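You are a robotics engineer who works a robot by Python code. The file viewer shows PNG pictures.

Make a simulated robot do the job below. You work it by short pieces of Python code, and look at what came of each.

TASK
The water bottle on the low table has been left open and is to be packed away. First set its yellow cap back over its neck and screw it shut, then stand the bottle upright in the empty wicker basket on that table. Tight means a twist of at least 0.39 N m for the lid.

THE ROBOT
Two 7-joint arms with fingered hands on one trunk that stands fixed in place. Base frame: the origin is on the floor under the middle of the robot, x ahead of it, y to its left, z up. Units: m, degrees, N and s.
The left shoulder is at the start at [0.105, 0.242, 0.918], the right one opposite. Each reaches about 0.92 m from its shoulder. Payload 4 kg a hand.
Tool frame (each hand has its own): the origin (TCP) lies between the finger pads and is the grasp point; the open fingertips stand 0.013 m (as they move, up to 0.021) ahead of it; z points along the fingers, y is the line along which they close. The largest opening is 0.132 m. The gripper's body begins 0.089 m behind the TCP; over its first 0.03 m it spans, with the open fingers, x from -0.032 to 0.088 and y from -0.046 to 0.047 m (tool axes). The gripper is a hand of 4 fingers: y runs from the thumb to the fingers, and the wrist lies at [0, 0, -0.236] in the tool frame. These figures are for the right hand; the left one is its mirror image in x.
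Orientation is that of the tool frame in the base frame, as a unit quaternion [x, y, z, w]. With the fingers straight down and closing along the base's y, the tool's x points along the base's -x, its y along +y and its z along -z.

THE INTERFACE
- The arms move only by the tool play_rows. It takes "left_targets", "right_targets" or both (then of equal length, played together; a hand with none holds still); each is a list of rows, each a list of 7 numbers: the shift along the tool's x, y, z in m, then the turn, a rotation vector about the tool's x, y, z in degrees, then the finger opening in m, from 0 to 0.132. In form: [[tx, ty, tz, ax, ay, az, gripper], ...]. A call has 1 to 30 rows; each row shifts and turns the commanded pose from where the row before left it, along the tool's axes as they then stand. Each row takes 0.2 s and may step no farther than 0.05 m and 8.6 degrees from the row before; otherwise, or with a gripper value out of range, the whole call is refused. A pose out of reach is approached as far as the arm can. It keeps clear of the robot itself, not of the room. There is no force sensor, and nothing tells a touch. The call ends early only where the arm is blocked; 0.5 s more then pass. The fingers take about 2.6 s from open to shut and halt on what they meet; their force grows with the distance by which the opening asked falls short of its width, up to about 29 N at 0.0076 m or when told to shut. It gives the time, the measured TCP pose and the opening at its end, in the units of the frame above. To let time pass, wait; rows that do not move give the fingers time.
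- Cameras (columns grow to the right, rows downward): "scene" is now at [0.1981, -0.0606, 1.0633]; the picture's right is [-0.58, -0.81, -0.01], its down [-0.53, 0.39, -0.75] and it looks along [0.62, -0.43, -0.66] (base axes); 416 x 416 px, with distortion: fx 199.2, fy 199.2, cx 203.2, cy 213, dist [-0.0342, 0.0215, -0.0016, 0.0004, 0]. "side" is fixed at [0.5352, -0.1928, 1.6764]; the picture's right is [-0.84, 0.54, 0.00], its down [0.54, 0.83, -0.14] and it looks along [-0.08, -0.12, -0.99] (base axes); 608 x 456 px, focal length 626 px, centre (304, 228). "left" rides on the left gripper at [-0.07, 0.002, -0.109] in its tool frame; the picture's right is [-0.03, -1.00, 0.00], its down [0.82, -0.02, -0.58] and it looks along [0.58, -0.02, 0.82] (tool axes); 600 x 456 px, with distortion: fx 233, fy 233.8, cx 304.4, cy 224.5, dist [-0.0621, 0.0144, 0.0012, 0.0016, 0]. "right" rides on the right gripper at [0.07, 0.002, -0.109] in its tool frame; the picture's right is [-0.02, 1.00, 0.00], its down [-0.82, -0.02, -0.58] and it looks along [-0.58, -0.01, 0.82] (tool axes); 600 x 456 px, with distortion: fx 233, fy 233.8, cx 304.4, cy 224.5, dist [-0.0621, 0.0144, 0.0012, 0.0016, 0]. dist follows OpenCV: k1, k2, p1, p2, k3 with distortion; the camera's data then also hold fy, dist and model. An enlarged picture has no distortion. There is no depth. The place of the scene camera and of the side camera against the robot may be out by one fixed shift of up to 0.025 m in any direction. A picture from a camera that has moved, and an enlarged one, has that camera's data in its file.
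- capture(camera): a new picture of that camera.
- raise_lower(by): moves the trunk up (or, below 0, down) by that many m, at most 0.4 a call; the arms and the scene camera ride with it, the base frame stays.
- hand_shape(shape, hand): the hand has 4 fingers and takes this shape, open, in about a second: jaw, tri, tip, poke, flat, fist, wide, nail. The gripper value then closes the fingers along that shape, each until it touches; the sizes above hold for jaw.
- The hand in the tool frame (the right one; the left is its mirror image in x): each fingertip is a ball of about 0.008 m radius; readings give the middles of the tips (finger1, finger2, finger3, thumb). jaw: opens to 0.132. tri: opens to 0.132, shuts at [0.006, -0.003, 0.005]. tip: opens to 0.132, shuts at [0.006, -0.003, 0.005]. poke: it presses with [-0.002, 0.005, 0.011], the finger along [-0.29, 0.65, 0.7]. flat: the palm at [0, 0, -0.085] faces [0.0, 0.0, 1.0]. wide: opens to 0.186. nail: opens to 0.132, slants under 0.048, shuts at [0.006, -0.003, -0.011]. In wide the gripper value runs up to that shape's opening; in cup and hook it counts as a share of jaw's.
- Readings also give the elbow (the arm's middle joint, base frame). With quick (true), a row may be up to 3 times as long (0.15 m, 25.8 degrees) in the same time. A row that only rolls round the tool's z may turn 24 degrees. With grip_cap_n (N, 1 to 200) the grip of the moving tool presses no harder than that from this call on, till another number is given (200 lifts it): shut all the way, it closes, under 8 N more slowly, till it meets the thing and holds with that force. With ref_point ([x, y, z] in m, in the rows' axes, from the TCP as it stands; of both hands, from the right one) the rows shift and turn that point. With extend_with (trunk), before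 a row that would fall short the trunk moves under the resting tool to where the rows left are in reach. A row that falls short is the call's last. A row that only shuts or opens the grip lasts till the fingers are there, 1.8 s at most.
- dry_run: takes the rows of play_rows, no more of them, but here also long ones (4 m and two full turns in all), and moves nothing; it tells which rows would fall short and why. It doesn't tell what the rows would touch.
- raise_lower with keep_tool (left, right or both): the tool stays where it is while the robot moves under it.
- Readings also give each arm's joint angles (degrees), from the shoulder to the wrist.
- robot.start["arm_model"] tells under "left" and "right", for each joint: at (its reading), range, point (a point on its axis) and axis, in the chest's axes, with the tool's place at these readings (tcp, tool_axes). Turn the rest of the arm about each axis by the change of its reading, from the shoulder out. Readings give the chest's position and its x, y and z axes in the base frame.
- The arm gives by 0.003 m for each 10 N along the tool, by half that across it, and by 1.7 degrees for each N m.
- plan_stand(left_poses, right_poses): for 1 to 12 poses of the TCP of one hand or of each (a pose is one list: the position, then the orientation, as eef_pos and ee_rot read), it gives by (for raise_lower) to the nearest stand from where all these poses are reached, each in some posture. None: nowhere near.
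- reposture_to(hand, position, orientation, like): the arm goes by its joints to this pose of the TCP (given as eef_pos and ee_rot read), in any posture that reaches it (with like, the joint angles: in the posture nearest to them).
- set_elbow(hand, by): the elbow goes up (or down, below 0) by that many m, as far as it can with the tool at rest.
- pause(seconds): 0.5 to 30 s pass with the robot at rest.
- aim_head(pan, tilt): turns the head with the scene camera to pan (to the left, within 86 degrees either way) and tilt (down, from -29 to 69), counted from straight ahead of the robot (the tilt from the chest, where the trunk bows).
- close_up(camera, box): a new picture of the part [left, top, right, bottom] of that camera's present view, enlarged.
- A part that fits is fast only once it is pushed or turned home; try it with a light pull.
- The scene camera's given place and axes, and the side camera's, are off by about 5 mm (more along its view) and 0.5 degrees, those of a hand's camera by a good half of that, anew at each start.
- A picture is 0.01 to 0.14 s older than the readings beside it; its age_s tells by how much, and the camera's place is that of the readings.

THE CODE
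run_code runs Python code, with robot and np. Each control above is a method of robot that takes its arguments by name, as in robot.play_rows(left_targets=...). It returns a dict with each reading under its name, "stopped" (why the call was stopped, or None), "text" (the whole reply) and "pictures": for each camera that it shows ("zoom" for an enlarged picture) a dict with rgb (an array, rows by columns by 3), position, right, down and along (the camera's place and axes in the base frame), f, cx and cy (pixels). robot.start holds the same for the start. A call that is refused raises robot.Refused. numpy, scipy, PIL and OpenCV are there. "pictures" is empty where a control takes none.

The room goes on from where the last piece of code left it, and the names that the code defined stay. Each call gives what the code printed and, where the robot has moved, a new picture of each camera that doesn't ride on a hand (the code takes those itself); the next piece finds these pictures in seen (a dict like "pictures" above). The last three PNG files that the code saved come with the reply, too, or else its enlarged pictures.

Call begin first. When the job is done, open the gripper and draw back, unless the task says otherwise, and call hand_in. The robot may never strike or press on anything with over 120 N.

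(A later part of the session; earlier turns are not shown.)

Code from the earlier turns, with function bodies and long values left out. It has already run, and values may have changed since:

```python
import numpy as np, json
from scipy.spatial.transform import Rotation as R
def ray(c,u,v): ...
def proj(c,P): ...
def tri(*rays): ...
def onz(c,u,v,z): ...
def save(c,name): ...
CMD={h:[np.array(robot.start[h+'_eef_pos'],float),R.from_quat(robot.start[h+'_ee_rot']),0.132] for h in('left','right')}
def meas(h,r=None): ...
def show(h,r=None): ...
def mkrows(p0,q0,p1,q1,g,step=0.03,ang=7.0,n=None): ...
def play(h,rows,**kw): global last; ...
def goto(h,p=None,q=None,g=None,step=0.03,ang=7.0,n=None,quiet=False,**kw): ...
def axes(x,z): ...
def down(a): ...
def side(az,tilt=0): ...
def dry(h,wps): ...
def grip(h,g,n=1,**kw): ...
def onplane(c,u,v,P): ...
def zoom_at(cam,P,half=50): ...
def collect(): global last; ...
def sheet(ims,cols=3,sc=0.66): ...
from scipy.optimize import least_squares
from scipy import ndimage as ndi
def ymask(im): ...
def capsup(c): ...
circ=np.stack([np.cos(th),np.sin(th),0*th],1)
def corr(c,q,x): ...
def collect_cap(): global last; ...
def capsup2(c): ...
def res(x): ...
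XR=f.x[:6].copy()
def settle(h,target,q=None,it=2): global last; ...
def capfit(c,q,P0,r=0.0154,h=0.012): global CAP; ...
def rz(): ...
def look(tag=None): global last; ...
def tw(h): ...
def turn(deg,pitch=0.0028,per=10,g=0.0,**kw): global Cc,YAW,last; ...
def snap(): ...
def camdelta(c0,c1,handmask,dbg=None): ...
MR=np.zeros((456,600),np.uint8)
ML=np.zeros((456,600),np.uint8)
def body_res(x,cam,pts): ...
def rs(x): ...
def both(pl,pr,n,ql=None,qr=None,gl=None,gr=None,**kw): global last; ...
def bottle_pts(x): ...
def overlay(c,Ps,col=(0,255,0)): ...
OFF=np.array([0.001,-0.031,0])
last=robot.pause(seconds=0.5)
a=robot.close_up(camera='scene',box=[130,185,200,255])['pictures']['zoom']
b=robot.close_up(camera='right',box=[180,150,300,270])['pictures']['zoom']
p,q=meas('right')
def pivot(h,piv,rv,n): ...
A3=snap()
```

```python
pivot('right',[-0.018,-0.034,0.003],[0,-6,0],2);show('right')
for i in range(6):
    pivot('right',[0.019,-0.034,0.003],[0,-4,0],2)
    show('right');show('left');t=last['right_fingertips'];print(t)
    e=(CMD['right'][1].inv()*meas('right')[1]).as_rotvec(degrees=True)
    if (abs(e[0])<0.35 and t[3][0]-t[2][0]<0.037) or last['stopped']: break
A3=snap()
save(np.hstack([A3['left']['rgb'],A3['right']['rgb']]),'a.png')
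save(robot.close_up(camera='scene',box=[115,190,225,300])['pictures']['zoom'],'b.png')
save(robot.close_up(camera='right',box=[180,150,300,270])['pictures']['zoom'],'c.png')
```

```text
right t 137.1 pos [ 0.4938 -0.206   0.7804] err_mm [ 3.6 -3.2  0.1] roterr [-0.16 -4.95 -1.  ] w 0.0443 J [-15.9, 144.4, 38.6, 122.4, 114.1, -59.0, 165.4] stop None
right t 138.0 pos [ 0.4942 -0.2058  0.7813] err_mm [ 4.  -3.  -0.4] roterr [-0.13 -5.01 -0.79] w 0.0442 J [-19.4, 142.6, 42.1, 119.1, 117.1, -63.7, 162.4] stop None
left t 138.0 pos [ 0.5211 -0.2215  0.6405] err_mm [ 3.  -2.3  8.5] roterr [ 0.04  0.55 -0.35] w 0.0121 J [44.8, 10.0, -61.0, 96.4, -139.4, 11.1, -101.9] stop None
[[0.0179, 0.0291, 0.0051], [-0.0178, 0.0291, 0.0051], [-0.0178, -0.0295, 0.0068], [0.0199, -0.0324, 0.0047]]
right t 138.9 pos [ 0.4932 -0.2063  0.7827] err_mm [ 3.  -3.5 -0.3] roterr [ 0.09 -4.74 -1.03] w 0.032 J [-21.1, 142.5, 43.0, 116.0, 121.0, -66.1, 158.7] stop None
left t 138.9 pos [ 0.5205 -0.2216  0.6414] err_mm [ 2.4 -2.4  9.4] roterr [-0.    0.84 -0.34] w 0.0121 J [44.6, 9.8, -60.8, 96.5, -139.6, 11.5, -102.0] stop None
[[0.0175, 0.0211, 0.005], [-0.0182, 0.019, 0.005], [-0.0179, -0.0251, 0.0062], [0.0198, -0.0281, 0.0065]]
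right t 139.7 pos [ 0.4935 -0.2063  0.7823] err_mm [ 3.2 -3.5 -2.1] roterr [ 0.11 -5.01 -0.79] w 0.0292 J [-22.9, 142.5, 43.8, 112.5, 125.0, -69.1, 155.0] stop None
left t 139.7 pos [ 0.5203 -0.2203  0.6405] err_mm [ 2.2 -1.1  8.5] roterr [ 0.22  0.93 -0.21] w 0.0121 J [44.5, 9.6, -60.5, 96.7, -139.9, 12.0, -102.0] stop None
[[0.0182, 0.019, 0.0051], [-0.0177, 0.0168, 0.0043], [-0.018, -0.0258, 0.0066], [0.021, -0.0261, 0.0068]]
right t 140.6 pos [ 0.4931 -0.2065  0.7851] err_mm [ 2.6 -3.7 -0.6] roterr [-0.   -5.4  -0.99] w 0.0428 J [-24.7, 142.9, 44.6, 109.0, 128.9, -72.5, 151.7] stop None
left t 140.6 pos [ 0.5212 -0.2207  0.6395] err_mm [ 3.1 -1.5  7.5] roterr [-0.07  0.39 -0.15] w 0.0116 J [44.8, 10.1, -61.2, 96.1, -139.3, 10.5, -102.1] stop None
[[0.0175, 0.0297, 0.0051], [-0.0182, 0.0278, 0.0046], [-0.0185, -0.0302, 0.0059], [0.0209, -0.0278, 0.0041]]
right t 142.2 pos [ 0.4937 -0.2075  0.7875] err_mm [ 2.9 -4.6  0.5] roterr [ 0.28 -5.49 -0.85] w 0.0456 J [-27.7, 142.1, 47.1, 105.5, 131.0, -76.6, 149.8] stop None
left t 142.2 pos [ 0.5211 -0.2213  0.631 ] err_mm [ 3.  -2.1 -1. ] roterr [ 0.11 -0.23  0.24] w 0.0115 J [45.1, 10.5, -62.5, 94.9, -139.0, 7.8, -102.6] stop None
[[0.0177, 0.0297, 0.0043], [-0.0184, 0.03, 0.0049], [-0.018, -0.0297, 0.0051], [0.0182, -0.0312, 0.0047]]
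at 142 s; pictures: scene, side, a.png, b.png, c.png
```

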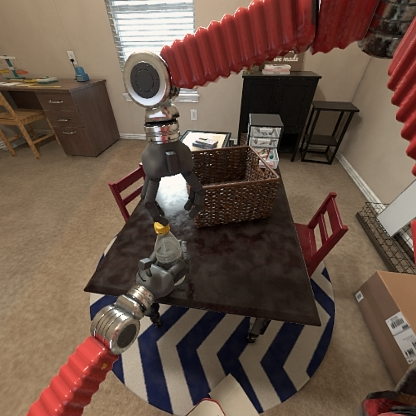

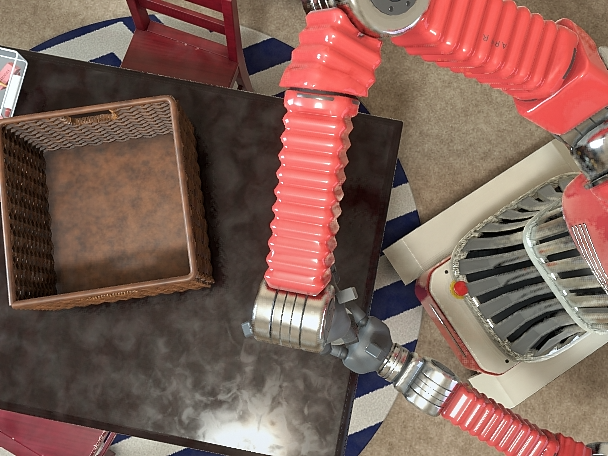

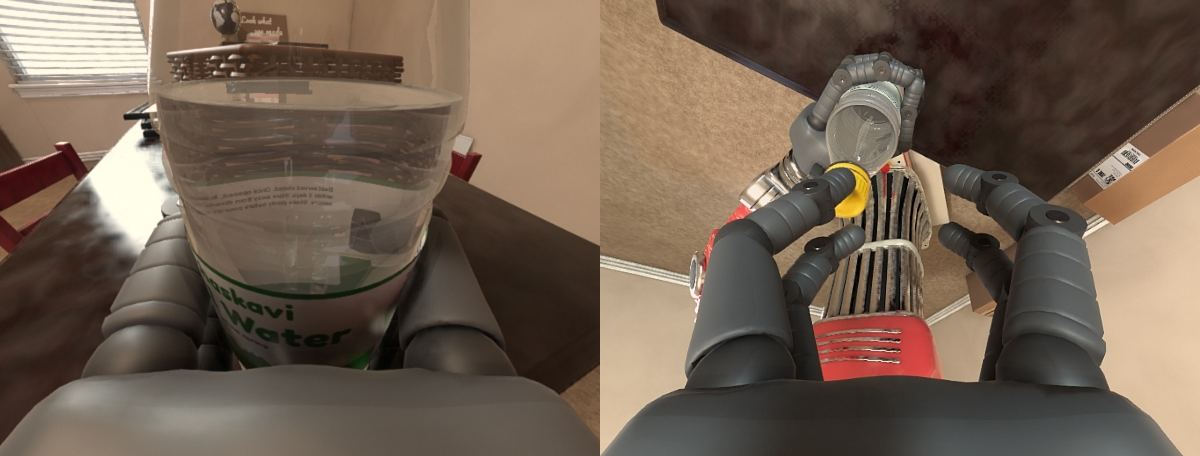

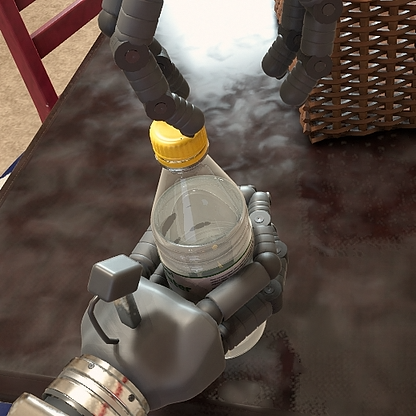

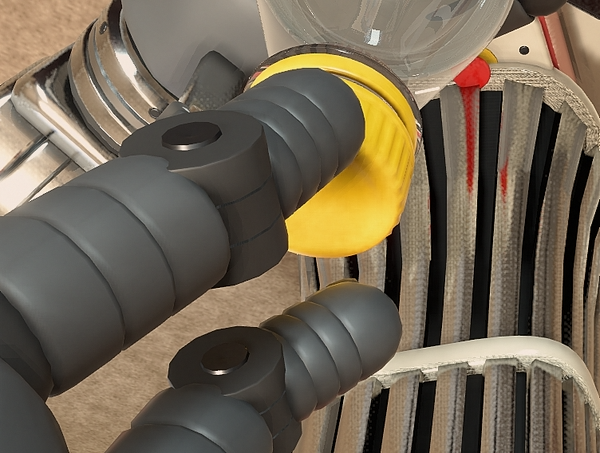

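```python
CMD['right']=[*meas('right'),0.045]
goto('right',CMD['right'][0]+[0,0,0.04],step=0.01)
V3=[]
def rview():
    global last
    last=robot.pause(seconds=0.5);p,q=meas('right')
    c=zoom_at('right',np.array([0.497,-0.172,0.73]),90)
    V3.append(dict(p=p,q=q,c=c))
goto('right',[0.497,-0.175,0.83],down(0),g=0.07);rview()
goto('right',[0.497,-0.175,0.83],down(90),ang=20);rview()
goto('right',[0.497,-0.175,0.83],down(180),ang=20);rview()
goto('right',[0.497,-0.215,0.82],down(270),ang=8);rview()
save(sheet([v['c']['rgb'] for v in V3],2,1),'a.png')
save(robot.close_up(camera='scene',box=[115,190,225,300])['pictures']['zoom'],'b.png')
```

```text
right t 144.4 pos [ 0.4949 -0.2061  0.8263] err_mm [ 1.2  1.4 -1.2] roterr [-0.23 -0.2   0.25] w 0.0449 J [-24.4, 142.9, 48.3, 103.0, 134.3, -81.1, 148.9] stop None
right t 145.4 pos [ 0.4971 -0.1741  0.8292] err_mm [ 0.1  0.9 -0.8] roterr [-0.11 -0.    0.  ] w 0.0689 J [-24.6, 143.4, 55.2, 110.5, 123.5, -76.5, 148.3] stop None
right t 147.4 pos [ 0.4984 -0.175   0.83  ] err_mm [ 1.4  0.  -0. ] roterr [ 0.   -0.16 -0.32] w 0.0689 J [-34.9, 139.0, 68.7, 110.4, 116.7, -85.0, 62.8] stop None
right t 149.6 pos [ 0.4972 -0.1737  0.8296] err_mm [ 0.2  1.3 -0.4] roterr [ 0.11  0.11 -0.  ] w 0.0689 J [-42.7, 137.4, 78.7, 110.5, 112.6, -91.0, -24.0] stop None
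right t 153.7 pos [ 0.4972 -0.2134  0.8197] err_mm [ 0.2  1.6 -0.3] roterr [0.16 0.16 0.08] w 0.0689 J [-44.4, 131.2, 79.5, 112.3, 110.0, -92.8, -117.6] stop None
at 154 s; pictures: scene, side, a.png, b.png
```

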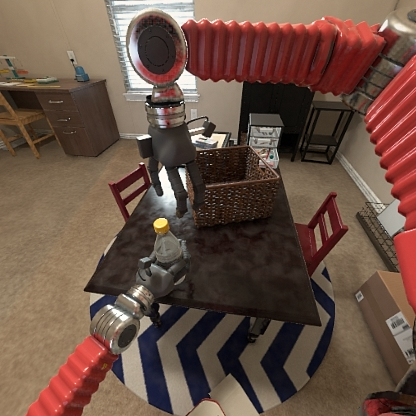

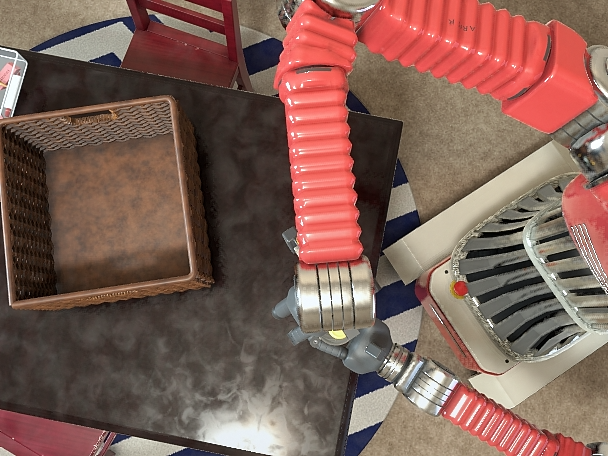

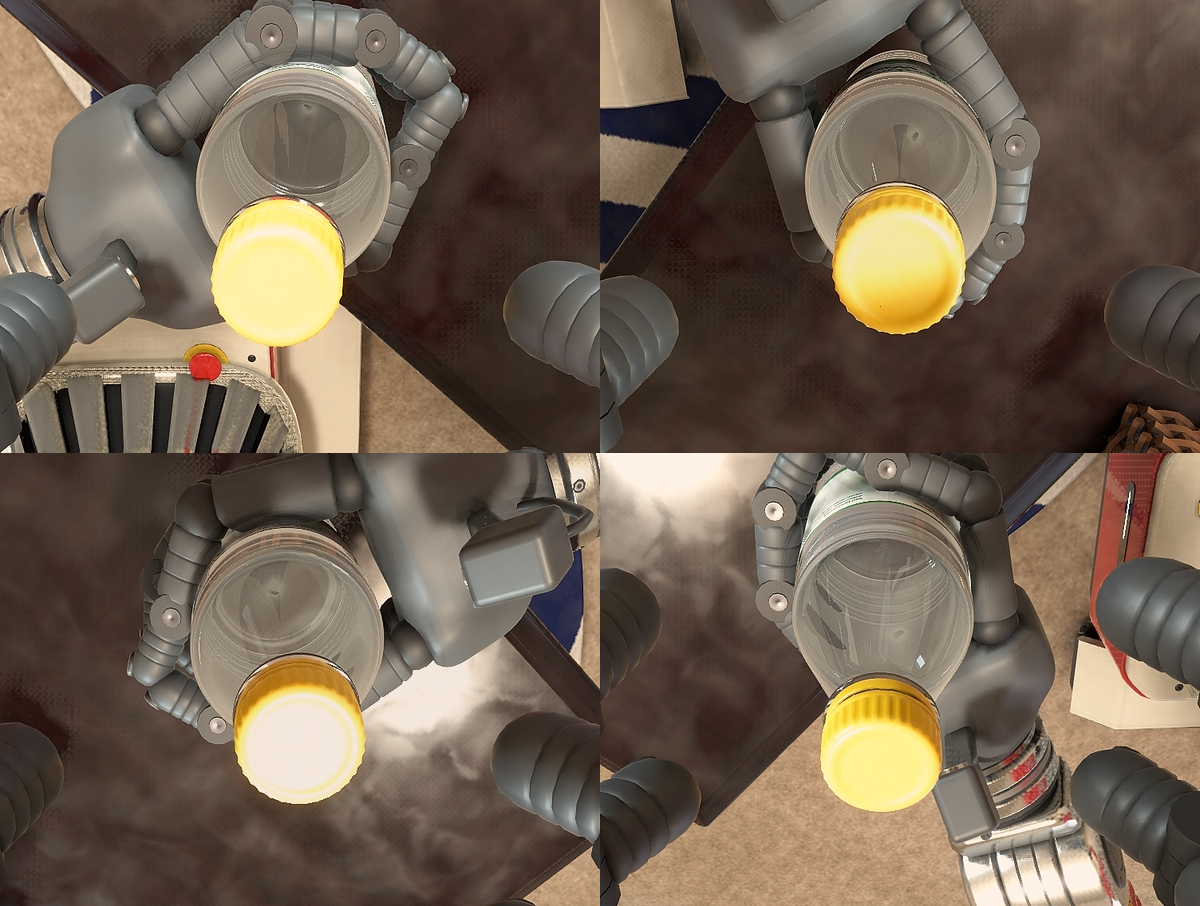

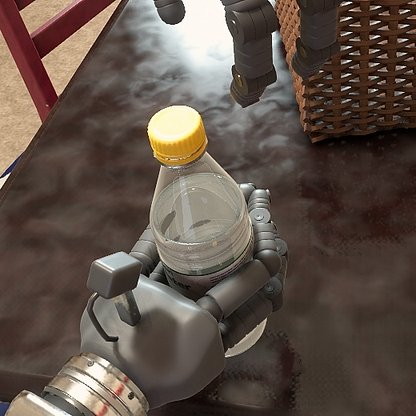

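```python
cs=[corr(v['c'],v['q'],XR) for v in V3]
capT,e=tri(*[ray(c,*u) for c,u in zip(cs,[(276,284),(299,271.5),(300,290),(280.5,313.5)])]);print(capT,np.round(e,4))
sil=[(197,391),(206,395),(191,384),(193,373)]
def rs(x):
    u=np.array([x[0],x[1],1.]);u/=np.linalg.norm(u);Rq=R.align_vectors([u],[[0,0,1]])[0]
    out=[]
    for c,(a,b) in zip(cs,sil):
        uv=proj(c,capT-u*0.081+Rq.apply(x[2]*circ));out+=[uv[:,0].min()-a,uv[:,0].max()-b]
    return out
g=least_squares(rs,[0,0,0.032]);print(g.x,np.round(g.fun,1),np.degrees(np.arctan(g.x[:2])))
uB=np.array([g.x[0],g.x[1],1]);uB/=np.linalg.norm(uB)
print('base centre',capT-uB*0.2135)
show('left')
```

```text
[ 0.4987 -0.1691  0.7702] [0.0013 0.0005 0.0013 0.0014]
[-0.009   0.0448  0.0308] [ 2.3  1.  -0.4  2.5  3.1  0.1  0.4  1.9] [-0.5133  2.5642]
base centre [ 0.5006 -0.1787  0.5569]
left t 154.2 pos [ 0.5208 -0.2202  0.6318] err_mm [ 2.7 -1.  -0.2] roterr [-0.18  0.   -0.  ] w 0.0115 J [45.2, 10.5, -62.4, 95.4, -141.7, 8.5, -99.6] stop None
at 154 s; pictures: none, as the robot has not moved
```

```python
dR=R.align_vectors([[0,0,1]],[uB])[0]
pl,ql,_=CMD['left'];piv=capT-uB*0.16
goto('left',piv+dR.apply(pl-piv)+[0,-0.004,-0.008],dR*ql,step=0.004)
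goto('left',CMD['left'][0]+[0,0,-0.0115],step=0.003)
V3=[]
rview()
goto('right',[0.497,-0.178,0.81],down(180),ang=20,g=0.07);rview()
goto('right',[0.497,-0.178,0.81],down(120),ang=20,g=0.07);rview()
goto('right',[0.497,-0.178,0.81],down(200),ang=20,g=0.07)
goto('right',[0.497,-0.165,0.80],down(270),ang=12,g=0.07);rview()
show('left')
save(sheet([v['c']['rgb'] for v in V3],2,1),'a.png')
save(robot.close_up(camera='scene',box=[115,190,225,300])['pictures']['zoom'],'b.png')
```

```text
left t 155.2 pos [ 0.5202 -0.2235  0.6209] err_mm [ 1.9  0.6 -1. ] roterr [ 0.04 -0.22  0.02] w 0.0115 J [45.1, 9.6, -62.1, 94.7, -142.5, 11.2, -100.0] stop None
left t 156.3 pos [ 0.5211 -0.224   0.6098] err_mm [ 2.8  0.1 -0.6] roterr [-0.03 -0.17  0.08] w 0.0115 J [45.3, 9.8, -63.3, 93.2, -142.1, 9.1, -100.3] stop None
Traceback (most recent call last):
  File "code42", line 8, in <module>
    goto('right',[0.497,-0.178,0.81],down(180),ang=20,g=0.07);rview()
    ~~~~^^^^^^^^^^^^^^^^^^^^^^^^^^^^^^^^^^^^^^^^^^^^^^^^^^^^^
  File "code5", line 39, in goto
    r=play(h,mkrows(p0,q0,p,q,g,step,ang,n),**kw)
  File "code5", line 26, in play
    r=robot.play_rows(**{h+'_targets':ch},**kw)
Refused: row 1 steps farther than a row can; nothing moved
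at 157 s; pictures: scene, side, 397_zoom.png
```

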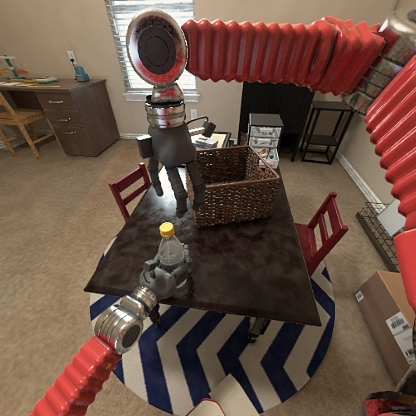

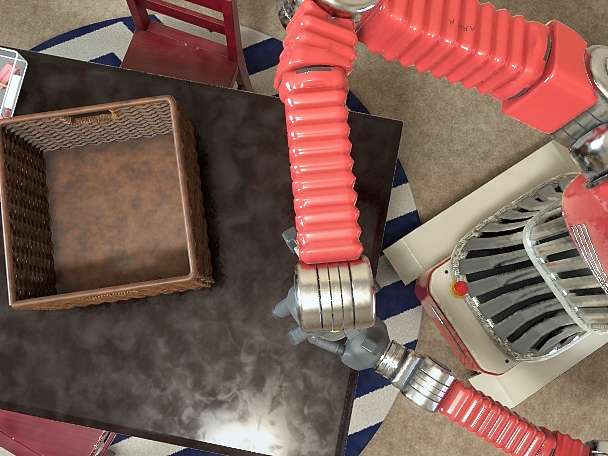

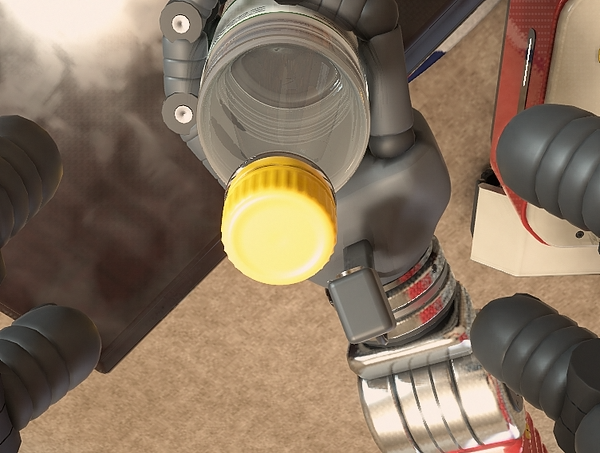

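```python
goto('right',[0.497,-0.178,0.81],down(270),g=0.07)
goto('right',None,down(180),ang=20);rview()
goto('right',None,down(120),ang=20);rview()
goto('right',None,down(270),ang=20)
goto('right',[0.497,-0.162,0.785]);rview()
show('left')
save(sheet([v['c']['rgb'] for v in V3],2,1),'a.png')
save(robot.close_up(camera='scene',box=[115,190,225,300])['pictures']['zoom'],'b.png')
```

```text
right t 158.4 pos [ 0.4995 -0.1788  0.8087] err_mm [ 2.5 -0.8 -1.3] roterr [0.   0.16 0.08] w 0.0689 J [-45.2, 136.3, 78.6, 111.8, 109.9, -89.8, -113.8] stop None
right t 159.9 pos [ 0.4983 -0.1778  0.8099] err_mm [ 1.3  0.2 -0.1] roterr [ 0.11 -0.23  0.34] w 0.0689 J [-37.9, 138.0, 69.7, 111.8, 113.7, -84.4, -25.4] stop None
right t 161.7 pos [ 0.4983 -0.1752  0.8083] err_mm [ 1.3  2.8 -1.7] roterr [ 0.28 -0.43  0.41] w 0.0689 J [-33.0, 140.1, 62.8, 111.9, 116.5, -80.1, 32.9] stop None
right t 164.2 pos [ 0.4976 -0.1775  0.8099] err_mm [ 0.6  0.5 -0.1] roterr [ 0.08  0.41 -0.  ] w 0.0689 J [-47.1, 136.3, 80.1, 112.0, 109.1, -90.6, -113.2] stop None
right t 164.8 pos [ 0.4981 -0.1604  0.7861] err_mm [1.1 1.6 1.1] roterr [0.08 0.4  0.24] w 0.0689 J [-48.8, 138.5, 78.4, 112.5, 107.1, -87.5, -111.0] stop None
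left t 165.3 pos [ 0.5207 -0.224   0.61  ] err_mm [ 2.4  0.1 -0.4] roterr [-0.   -0.06  0.11] w 0.0115 J [45.1, 9.8, -63.6, 92.5, -140.7, 8.5, -101.6] stop None
at 165 s; pictures: scene, side, a.png, b.png
```

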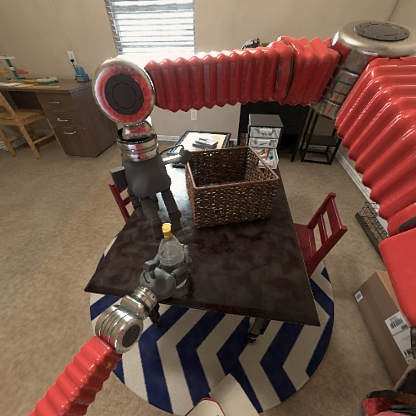

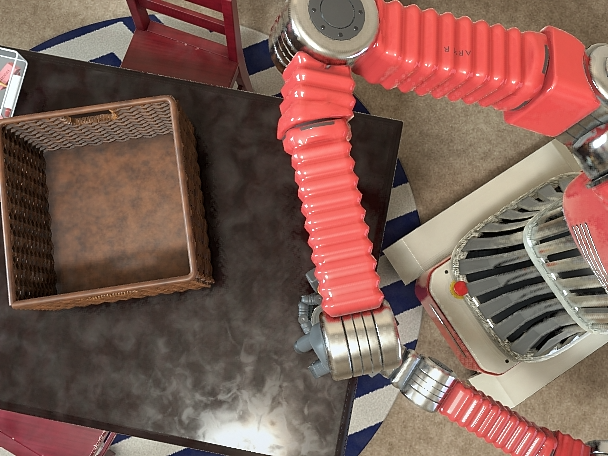

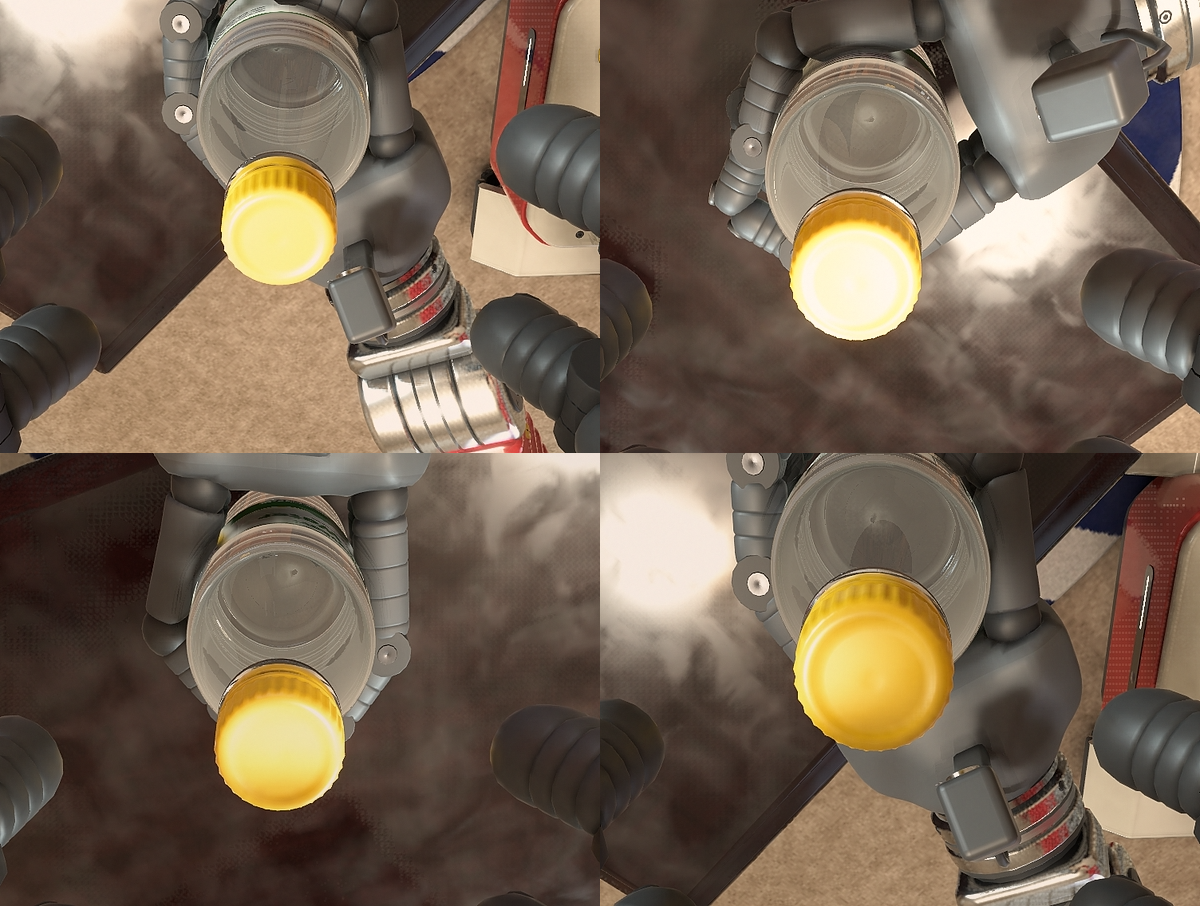

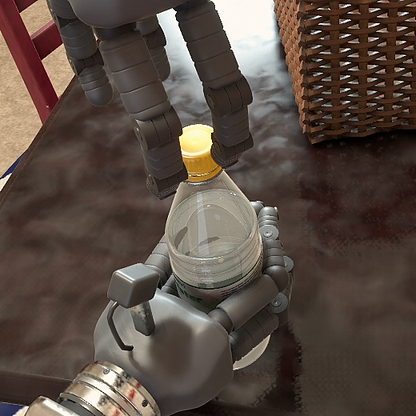

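```python
cs=[corr(v['c'],v['q'],XR) for v in V3]
ob=[(221,336,285),(190,321,340),(216,345,357),(194,353,298)]
def capres(x,c,o):
    P=np.vstack([x/1000+0.0154*circ-[0,0,0.0015],x/1000+0.0139*circ,x/1000+0.0154*circ-[0,0,0.012]]);uv=proj(c,P)
    return [uv[:,0].min()-o[0],uv[:,0].max()-o[1],uv[:,1].max()-o[2]]
g=least_squares(lambda x:np.concatenate([capres(x,c,o) for c,o in zip(cs,ob)]),[499,-180,750.]);capT=g.x/1000;print(capT,np.round(g.fun,1))
sil=[(197,370),(166,360),(187,375),(172,392)]
g=least_squares(rs,[0,0,0.032]);print(g.x,np.round(g.fun,1),np.degrees(np.arctan(g.x[:2])))
```

```text
[ 0.5    -0.1811  0.7541] [ 0.9  2.2  2.  -2.8 -0.8 -4.   3.5  4.8  1.4 -0.8  1.8 -0.8]
[ 0.0116 -0.0057  0.0304] [ 1.5  2.1 -0.6 -2.3  2.1  3.6  0.8  0.6] [ 0.6638 -0.3244]
at 165 s; pictures: none, as the robot has not moved
```

```python
def capsup3(c,P):
    im=c['rgb'].astype(int);m=(im[...,0]-im[...,2]>75)&(im[...,1]>0.55*im[...,0])&(im[...,0]>100)&(im[...,2]<0.55*im[...,0])|((im[...,0]>240)&(im[...,1]>235)&(im[...,0]-im[...,2]>15))
    m=ndi.binary_fill_holes(ndi.binary_opening(m,iterations=3));lab,n=ndi.label(m);u,v=proj(c,P)[0];l=lab[int(v),int(u)]
    yy,xx=np.nonzero(lab==l);return xx.min(),xx.max()+1,yy.max()+1,yy.min(),xx.mean(),yy.mean()
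def sc(): return robot.close_up(camera='scene',box=[135,205,205,275])['pictures']['zoom']
for i in range(4):
    if i: goto('left',CMD['left'][0]+[0,0,-0.002],step=0.001);last=robot.pause(seconds=0.5)
    p,q=meas('right');c=corr(robot.close_up(camera='right',box=[250,100,350,176])['pictures']['zoom'],q,XR)
    o=capsup3(c,capT);print(np.round(o,1))
save(c,'a.png')
```

```text
[148.  437.  453.  174.  293.  324.8]
left t 166.2 pos [ 0.5193 -0.2242  0.608 ] err_mm [ 1.  -0.1 -0.4] roterr [ 0.04 -0.13  0.15] w 0.0115 J [45.1, 9.8, -63.9, 92.2, -140.6, 8.1, -101.7] stop None
[156.  441.  453.  168.  298.5 320.4]
left t 167.5 pos [ 0.5198 -0.2241  0.6077] err_mm [1.5 0.  1.3] roterr [0.04 0.01 0.06] w 0.0116 J [45.2, 9.8, -63.9, 92.1, -140.6, 8.3, -101.6] stop None
[146.  431.  453.  166.  289.2 319.3]
left t 168.8 pos [ 0.5199 -0.2262  0.6079] err_mm [ 1.6 -2.1  3.5] roterr [0.04 0.1  0.2 ] w 0.0116 J [45.1, 9.8, -63.7, 92.1, -140.7, 8.4, -101.7] stop None
[155.  441.  453.  164.  298.1 317.6]
at 169 s; pictures: scene, side, a.png
```

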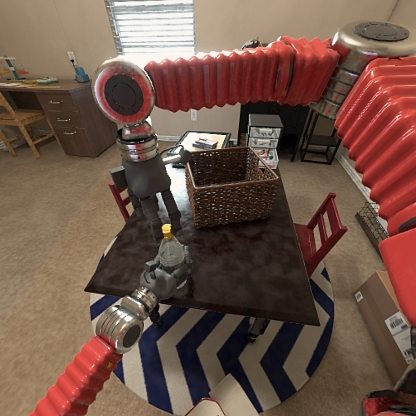

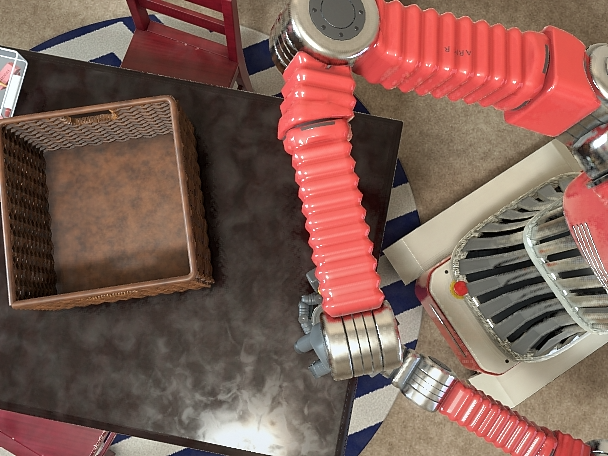

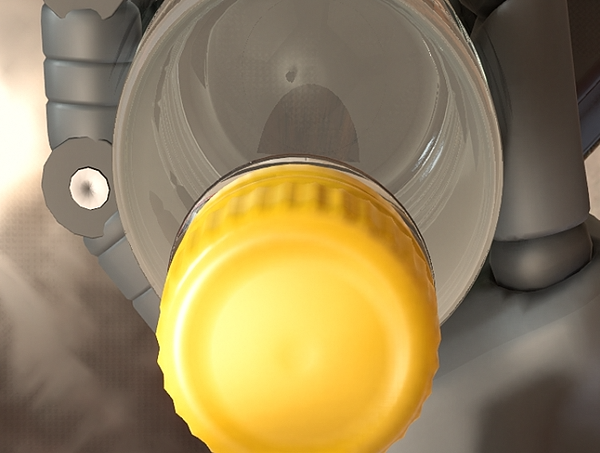

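```python
goto('left',CMD['left'][0]+[0,0,0.0033],step=0.001)
def cap_in_tool(P0):
    p,q=meas('right');c=corr(zoom_at('right',P0,75),q,XR);o=capsup3(c,P0)
    g=least_squares(lambda x:capres(x,c,o),np.array(P0)*1000);P=g.x/1000
    print('cap',P,'in tool',q.inv().apply(P-p));return P,q.inv().apply(P-p),c
goto('right',[0.4985,-0.1635,0.772],g=0.055,step=0.005,grip_cap_n=10);last=robot.pause(seconds=0.5)
P,t,c1=cap_in_tool(capT)
goto('right',CMD['right'][0]+CMD['right'][1].apply([t[0]-0.018,t[1],0.014]),step=0.004);last=robot.pause(seconds=0.5)
P,t,c2=cap_in_tool(P)
save(sheet([c1['rgb'],c2['rgb']],2,1),'a.png');save(sc(),'b.png')
```

```text
left t 170.2 pos [ 0.5198 -0.2261  0.608 ] err_mm [ 1.5 -2.   0.3] roterr [-0.07  0.21  0.22] w 0.0116 J [45.0, 9.8, -63.7, 92.2, -140.7, 8.5, -101.7] stop None
right t 171.2 pos [ 0.4998 -0.1616  0.7726] err_mm [1.3 1.9 0.6] roterr [0.08 0.41 0.32] w 0.0543 J [-49.7, 138.3, 77.4, 112.9, 105.8, -86.1, -110.9] stop None
cap [ 0.4988 -0.1814  0.7509] in tool [0.0194 0.001  0.0219]
right t 173.1 pos [ 0.4986 -0.1643  0.7559] err_mm [ 1.1  0.6 -2.1] roterr [0.08 0.41 0.32] w 0.055 J [-51.3, 137.6, 77.9, 114.0, 104.1, -85.9, -110.2] stop None
cap [ 0.4978 -0.1805  0.7515] in tool [0.0162 0.0008 0.0046]
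at 174 s; pictures: scene, side, a.png, b.png
```

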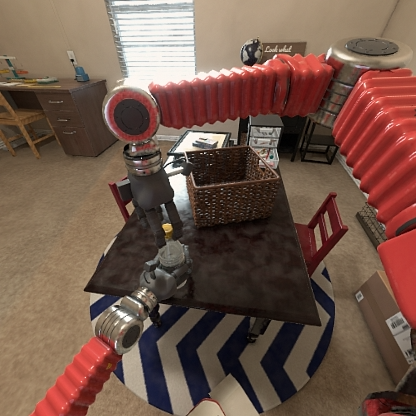

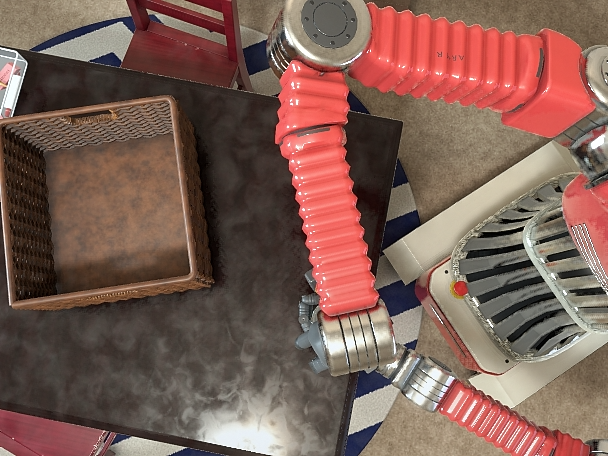

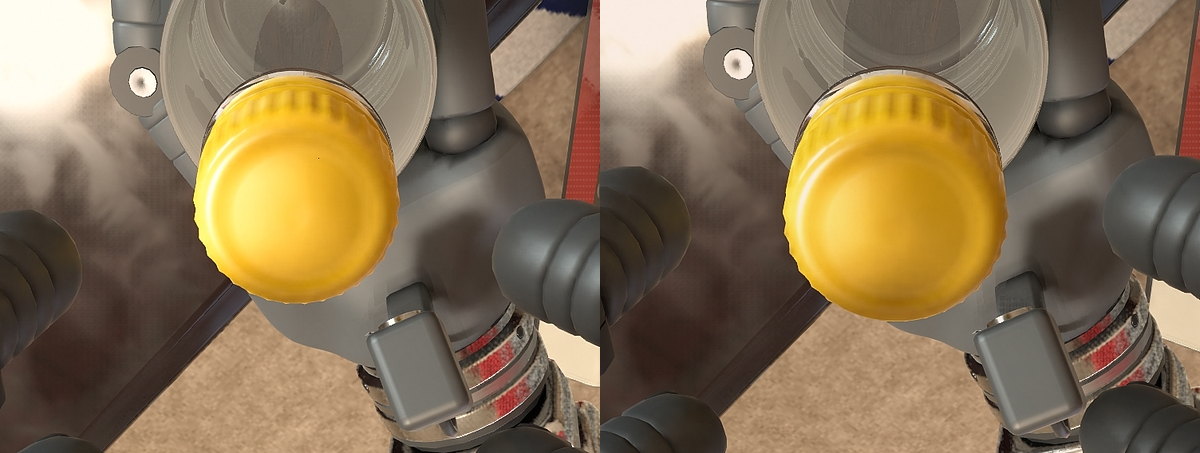

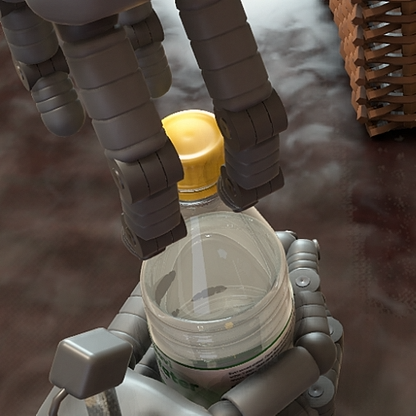

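```python
goto('right',CMD['right'][0]+CMD['right'][1].apply([t[0]-0.018,t[1],t[2]+0.0012]),g=0.042,step=0.003);last=robot.pause(seconds=0.5)
P,t,c1=cap_in_tool(P);print(last['right_fingertips'])
if np.linalg.norm(t[:2]-[0.018,0])>0.0009:
    goto('right',CMD['right'][0]+CMD['right'][1].apply([t[0]-0.018,t[1],0]));last=robot.pause(seconds=0.5)
    P,t,c1=cap_in_tool(P)
U0=snap()
grip('right',0.0,3,grip_cap_n=6);last=robot.pause(seconds=0.5);show('right');print(last['right_fingertips'])
U1=snap()
c2=robot.close_up(camera='right',box=[214,110,394,246])['pictures']['zoom']
save(sheet([c1['rgb'],c2['rgb']],2,1),'a.png');save(sc(),'b.png')
```

```text
right t 174.7 pos [ 0.4979 -0.1617  0.753 ] err_mm [1.1 1.4 0.8] roterr [0.08 0.41 0.32] w 0.0407 J [-51.7, 137.8, 77.6, 114.3, 103.6, -85.3, -109.8] stop None
cap [ 0.4984 -0.1791  0.7496] in tool [ 0.0174 -0.0006  0.0035]
[[0.0181, 0.029, 0.0044], [-0.0177, 0.0291, 0.0048], [-0.0184, -0.0291, 0.0065], [0.0178, -0.0293, 0.0052]]
right w 0.0169 [[0.0183, 0.0226, 0.004], [-0.0182, 0.0078, 0.0063], [-0.0169, -0.0066, 0.0054], [0.0185, -0.0241, 0.0057]] t 176.9
right t 177.4 pos [ 0.498  -0.1616  0.7528] err_mm [1.2 1.5 0.6] roterr [0.08 0.4  0.24] w 0.017 J [-51.7, 137.8, 77.6, 114.3, 103.6, -85.3, -109.8] stop None
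[[0.0184, 0.0211, 0.0047], [-0.0177, 0.0066, 0.0051], [-0.0185, -0.004, 0.0054], [0.0182, -0.0219, 0.0056]]
at 177 s; pictures: scene, side, a.png, b.png
```

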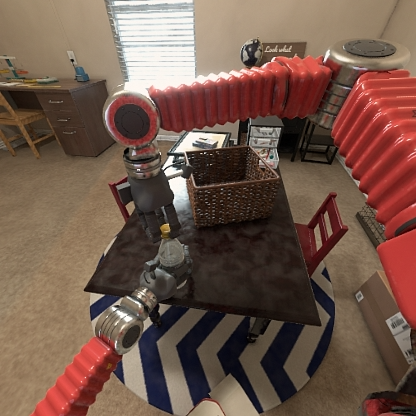

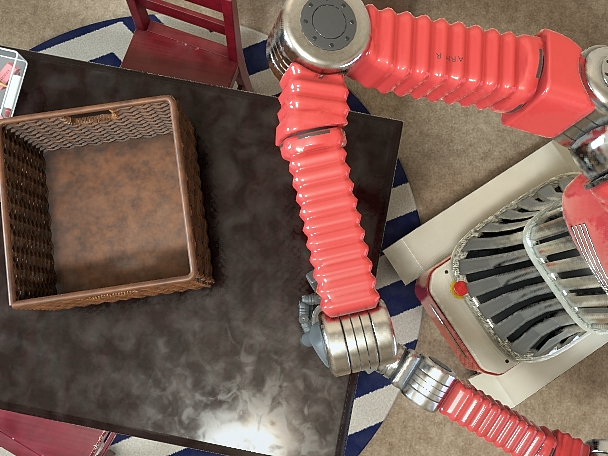

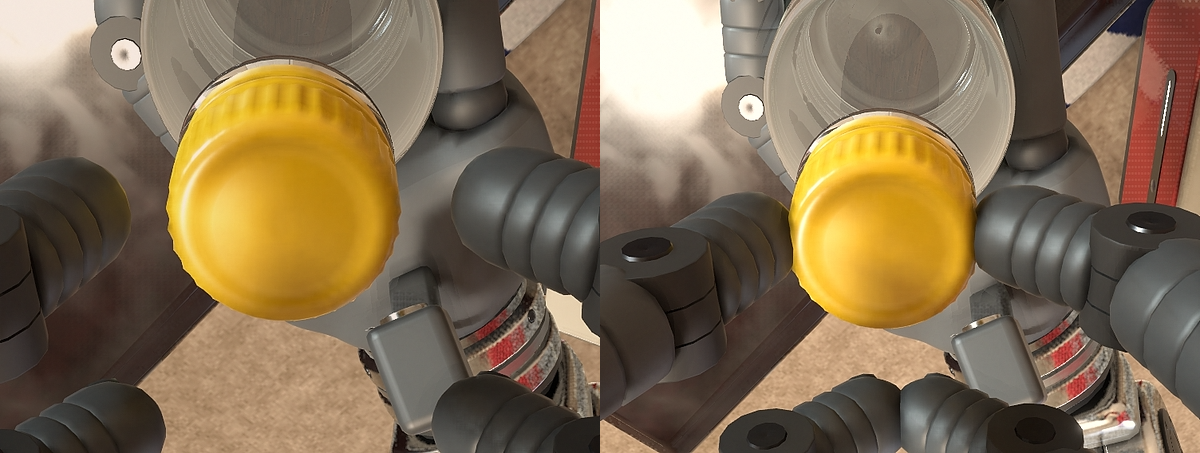

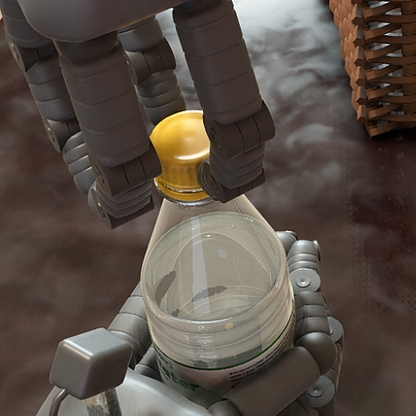

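```python
grip('right',0.044,2);last=robot.pause(seconds=0.5)
goto('right',CMD['right'][0]+[0,-0.0004,-0.0038],step=0.002);last=robot.pause(seconds=0.5)
P,t,c1=cap_in_tool(P);print(last['right_fingertips'])
U0=snap()
grip('right',0.0,4,grip_cap_n=6);last=robot.pause(seconds=0.5);print(last['right_fingertips'])
grip('right',0.0,3,grip_cap_n=20);last=robot.pause(seconds=0.5);show('right');print(last['right_fingertips'])
U1=snap()
print('right',camdelta(U0['right'],U1['right'],MR));print('left',camdelta(U0['left'],U1['left'],ML))
c2=robot.close_up(camera='right',box=[214,110,394,246])['pictures']['zoom']
save(sheet([c1['rgb'],c2['rgb']],2,1),'a.png');save(sc(),'b.png');save(np.hstack([U1['left']['rgb'],U1['right']['rgb']]),'c.png')
```

```text
right w 0.0442 [[0.0176, 0.0309, 0.0059], [-0.0177, 0.0305, 0.0063], [-0.0174, -0.0297, 0.0053], [0.0176, -0.031, 0.0052]] t 179.2
right t 180.6 pos [ 0.4977 -0.1628  0.749 ] err_mm [0.9 0.7 0.6] roterr [0.08 0.41 0.32] w 0.0435 J [-51.9, 137.7, 77.2, 114.4, 103.2, -84.9, -109.8] stop None
cap [ 0.499  -0.1789  0.7511] in tool [ 0.0162 -0.0014 -0.0019]
[[0.0176, 0.0309, 0.0059], [-0.0177, 0.0305, 0.0063], [-0.0174, -0.0297, 0.0053], [0.0187, -0.03, 0.0058]]
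right w 0.0199 [[0.0184, 0.0207, 0.0057], [-0.0176, 0.0071, 0.0043], [-0.0187, -0.0058, 0.0048], [0.019, -0.0228, 0.0047]] t 183.0
[[0.0177, 0.0202, 0.0052], [-0.0181, 0.0076, 0.0036], [-0.0178, -0.0053, 0.0057], [0.018, -0.022, 0.005]]
right w 0.0187 [[0.0185, 0.0186, 0.005], [-0.0181, 0.0066, 0.0039], [-0.0184, -0.0037, 0.0035], [0.0181, -0.0207, 0.0055]] t 184.3
right t 184.8 pos [ 0.4978 -0.1629  0.7486] err_mm [1.  0.6 0.2] roterr [0.08 0.24 0.32] w 0.0187 J [-52.0, 137.7, 77.2, 114.5, 103.2, -84.9, -109.8] stop None
[[0.0185, 0.0186, 0.005], [-0.0181, 0.0066, 0.0039], [-0.0184, -0.0037, 0.0035], [0.0181, -0.0207, 0.0055]]
right (array([ 0.037,  0.005, -0.004,  0.227, -0.196, -0.456]), 337, 0.98)
left (array([-0.011,  0.062,  0.009,  0.305, -0.11 , -0.119]), 158, 0.78)
at 185 s; pictures: scene, side, a.png, b.png, c.png
```

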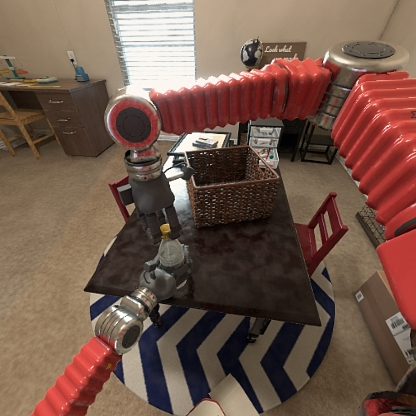

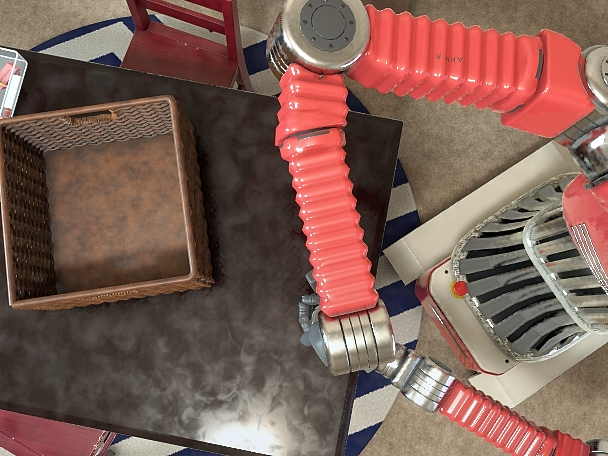

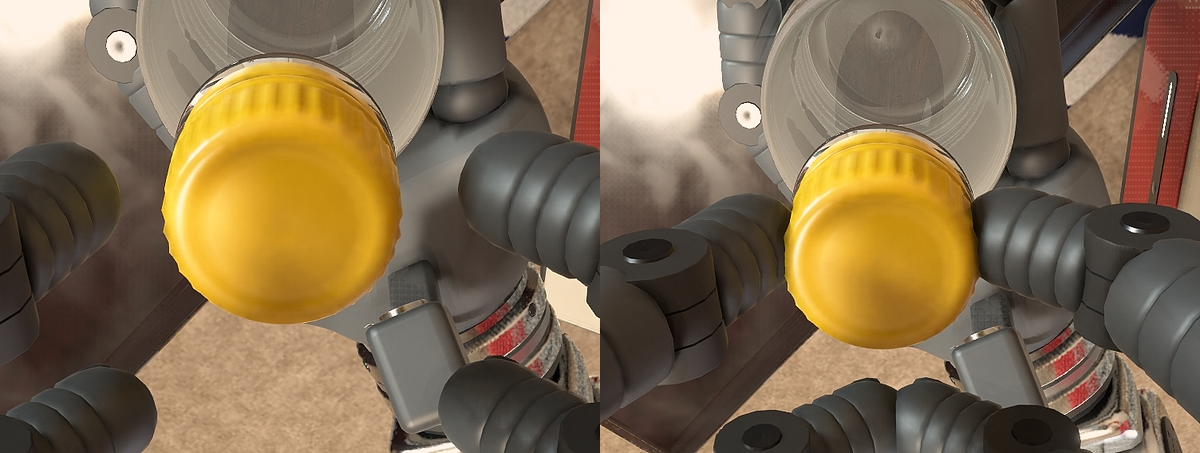

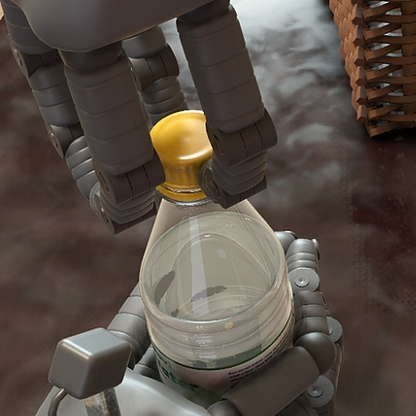

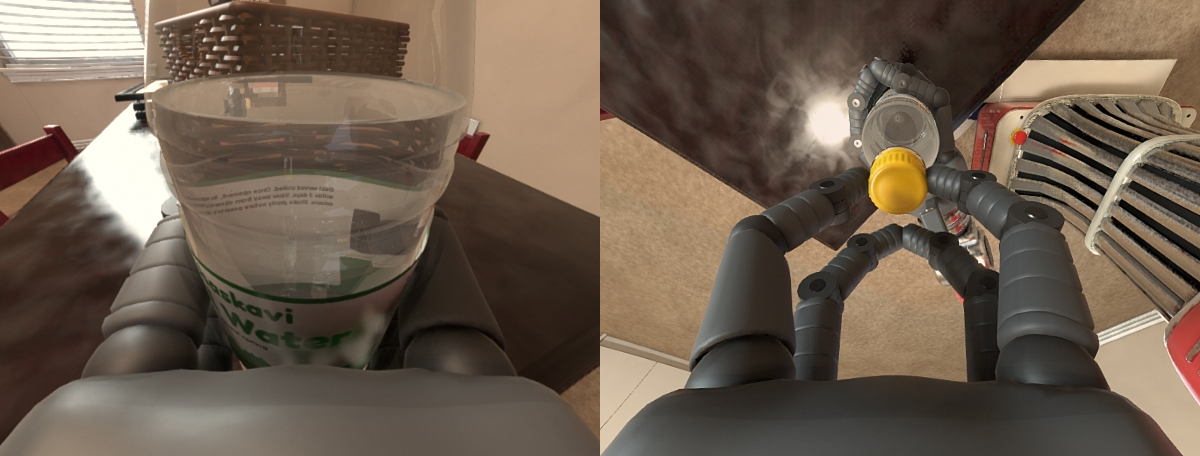

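```python
YAW=-90.;OFF=np.array([0.0172,-0.001,0]);Cc=CMD['right'][0]+CMD['right'][1].apply(OFF)
grip('right',0.0,2,grip_cap_n=25)
prev=snap();U1=prev;cum=0;tot=0;log=[];ims=[robot.close_up(camera='right',box=[234,125,364,224])['pictures']['zoom']['rgb']]
def tstep(d):
    global prev,cum,tot
    turn(d,pitch=0.002,per=1.5)
    s=snap();x,n,ok=camdelta(prev['right'],s['right'],MR);xl,nl,okl=camdelta(U1['left'],s['left'],ML)
    cum+=-x[2];tot+=d;prev=s
    print('   turned',tot,'cam',round(cum,2),'LAG',round(tot-cum,2),'=> Nm',round((tot-cum)/1.7,2),(n,ok),' left yield',xl,okl,last['right_fingertips'][0],last['right_fingertips'][3])
    ims.append(robot.close_up(camera='right',box=[234,125,364,224])['pictures']['zoom']['rgb'])
    return tot-cum
for i in range(5):
    if tstep(3)>1.05: break
save(sheet(ims,2,1),'a.png');save(np.hstack([U1['left']['rgb'],prev['left']['rgb']]),'c.png')
```

```text
right w 0.0184 [[0.0185, 0.0186, 0.005], [-0.0181, 0.0066, 0.0039], [-0.0184, -0.0037, 0.0035], [0.0192, -0.0204, 0.004]] t 185.7
yaw -93  lagR -0.08  twistL 0.07  poserr [ 1.8  0.  -0.3] z 0.7481 w 0.0192 0.0116 J7 -107.0
   turned 3 cam 2.69 LAG 0.31 => Nm 0.18 (105, 0.52)  left yield [ 0.045  0.052 -0.078  0.258 -0.018 -0.138] 0.88 [0.018, 0.0195, 0.0049] [0.0186, -0.0217, 0.0049]
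yaw -96  lagR 0.16  twistL -0.16  poserr [ 0.8 -0.3  0.1] z 0.7485 w 0.0187 0.0116 J7 -104.6
   turned 6 cam 5.48 LAG 0.52 => Nm 0.3 (135, 0.77)  left yield [ 0.011  0.106 -0.146  0.956 -1.525  0.416] 0.82 [0.0172, 0.0189, 0.0038] [0.0183, -0.0217, 0.0038]
yaw -99  lagR 0.24  twistL -0.22  poserr [ 0.  -0.2  0. ] z 0.7484 w 0.0187 0.0116 J7 -101.7
   turned 9 cam 8.3 LAG 0.7 => Nm 0.41 (132, 0.73)  left yield [-0.027  0.054 -0.231  0.383 -0.125  0.198] 0.87 [0.0172, 0.0189, 0.0038] [0.0183, -0.0217, 0.0038]
yaw -102  lagR 0.55  twistL -0.26  poserr [ 0.4  0.4 -0.3] z 0.7481 w 0.0187 0.0116 J7 -99.1
   turned 12 cam 11.04 LAG 0.96 => Nm 0.56 (112, 0.71)  left yield [-0.04   0.146 -0.254  0.68  -1.053  0.272] 0.8 [0.0172, 0.0189, 0.0038] [0.0173, -0.0208, 0.0036]
yaw -105  lagR 0.30  twistL -0.56  poserr [ 0.7  0.1 -0.4] z 0.7480 w 0.0187 0.0116 J7 -96.3
   turned 15 cam 14.2 LAG 0.8 => Nm 0.47 (150, 0.73)  left yield [-0.05   0.188 -0.302 -0.079 -0.707  0.261] 0.75 [0.0172, 0.0189, 0.0038] [0.0177, -0.0215, 0.0043]
at 192 s; pictures: scene, side, a.png, c.png
```

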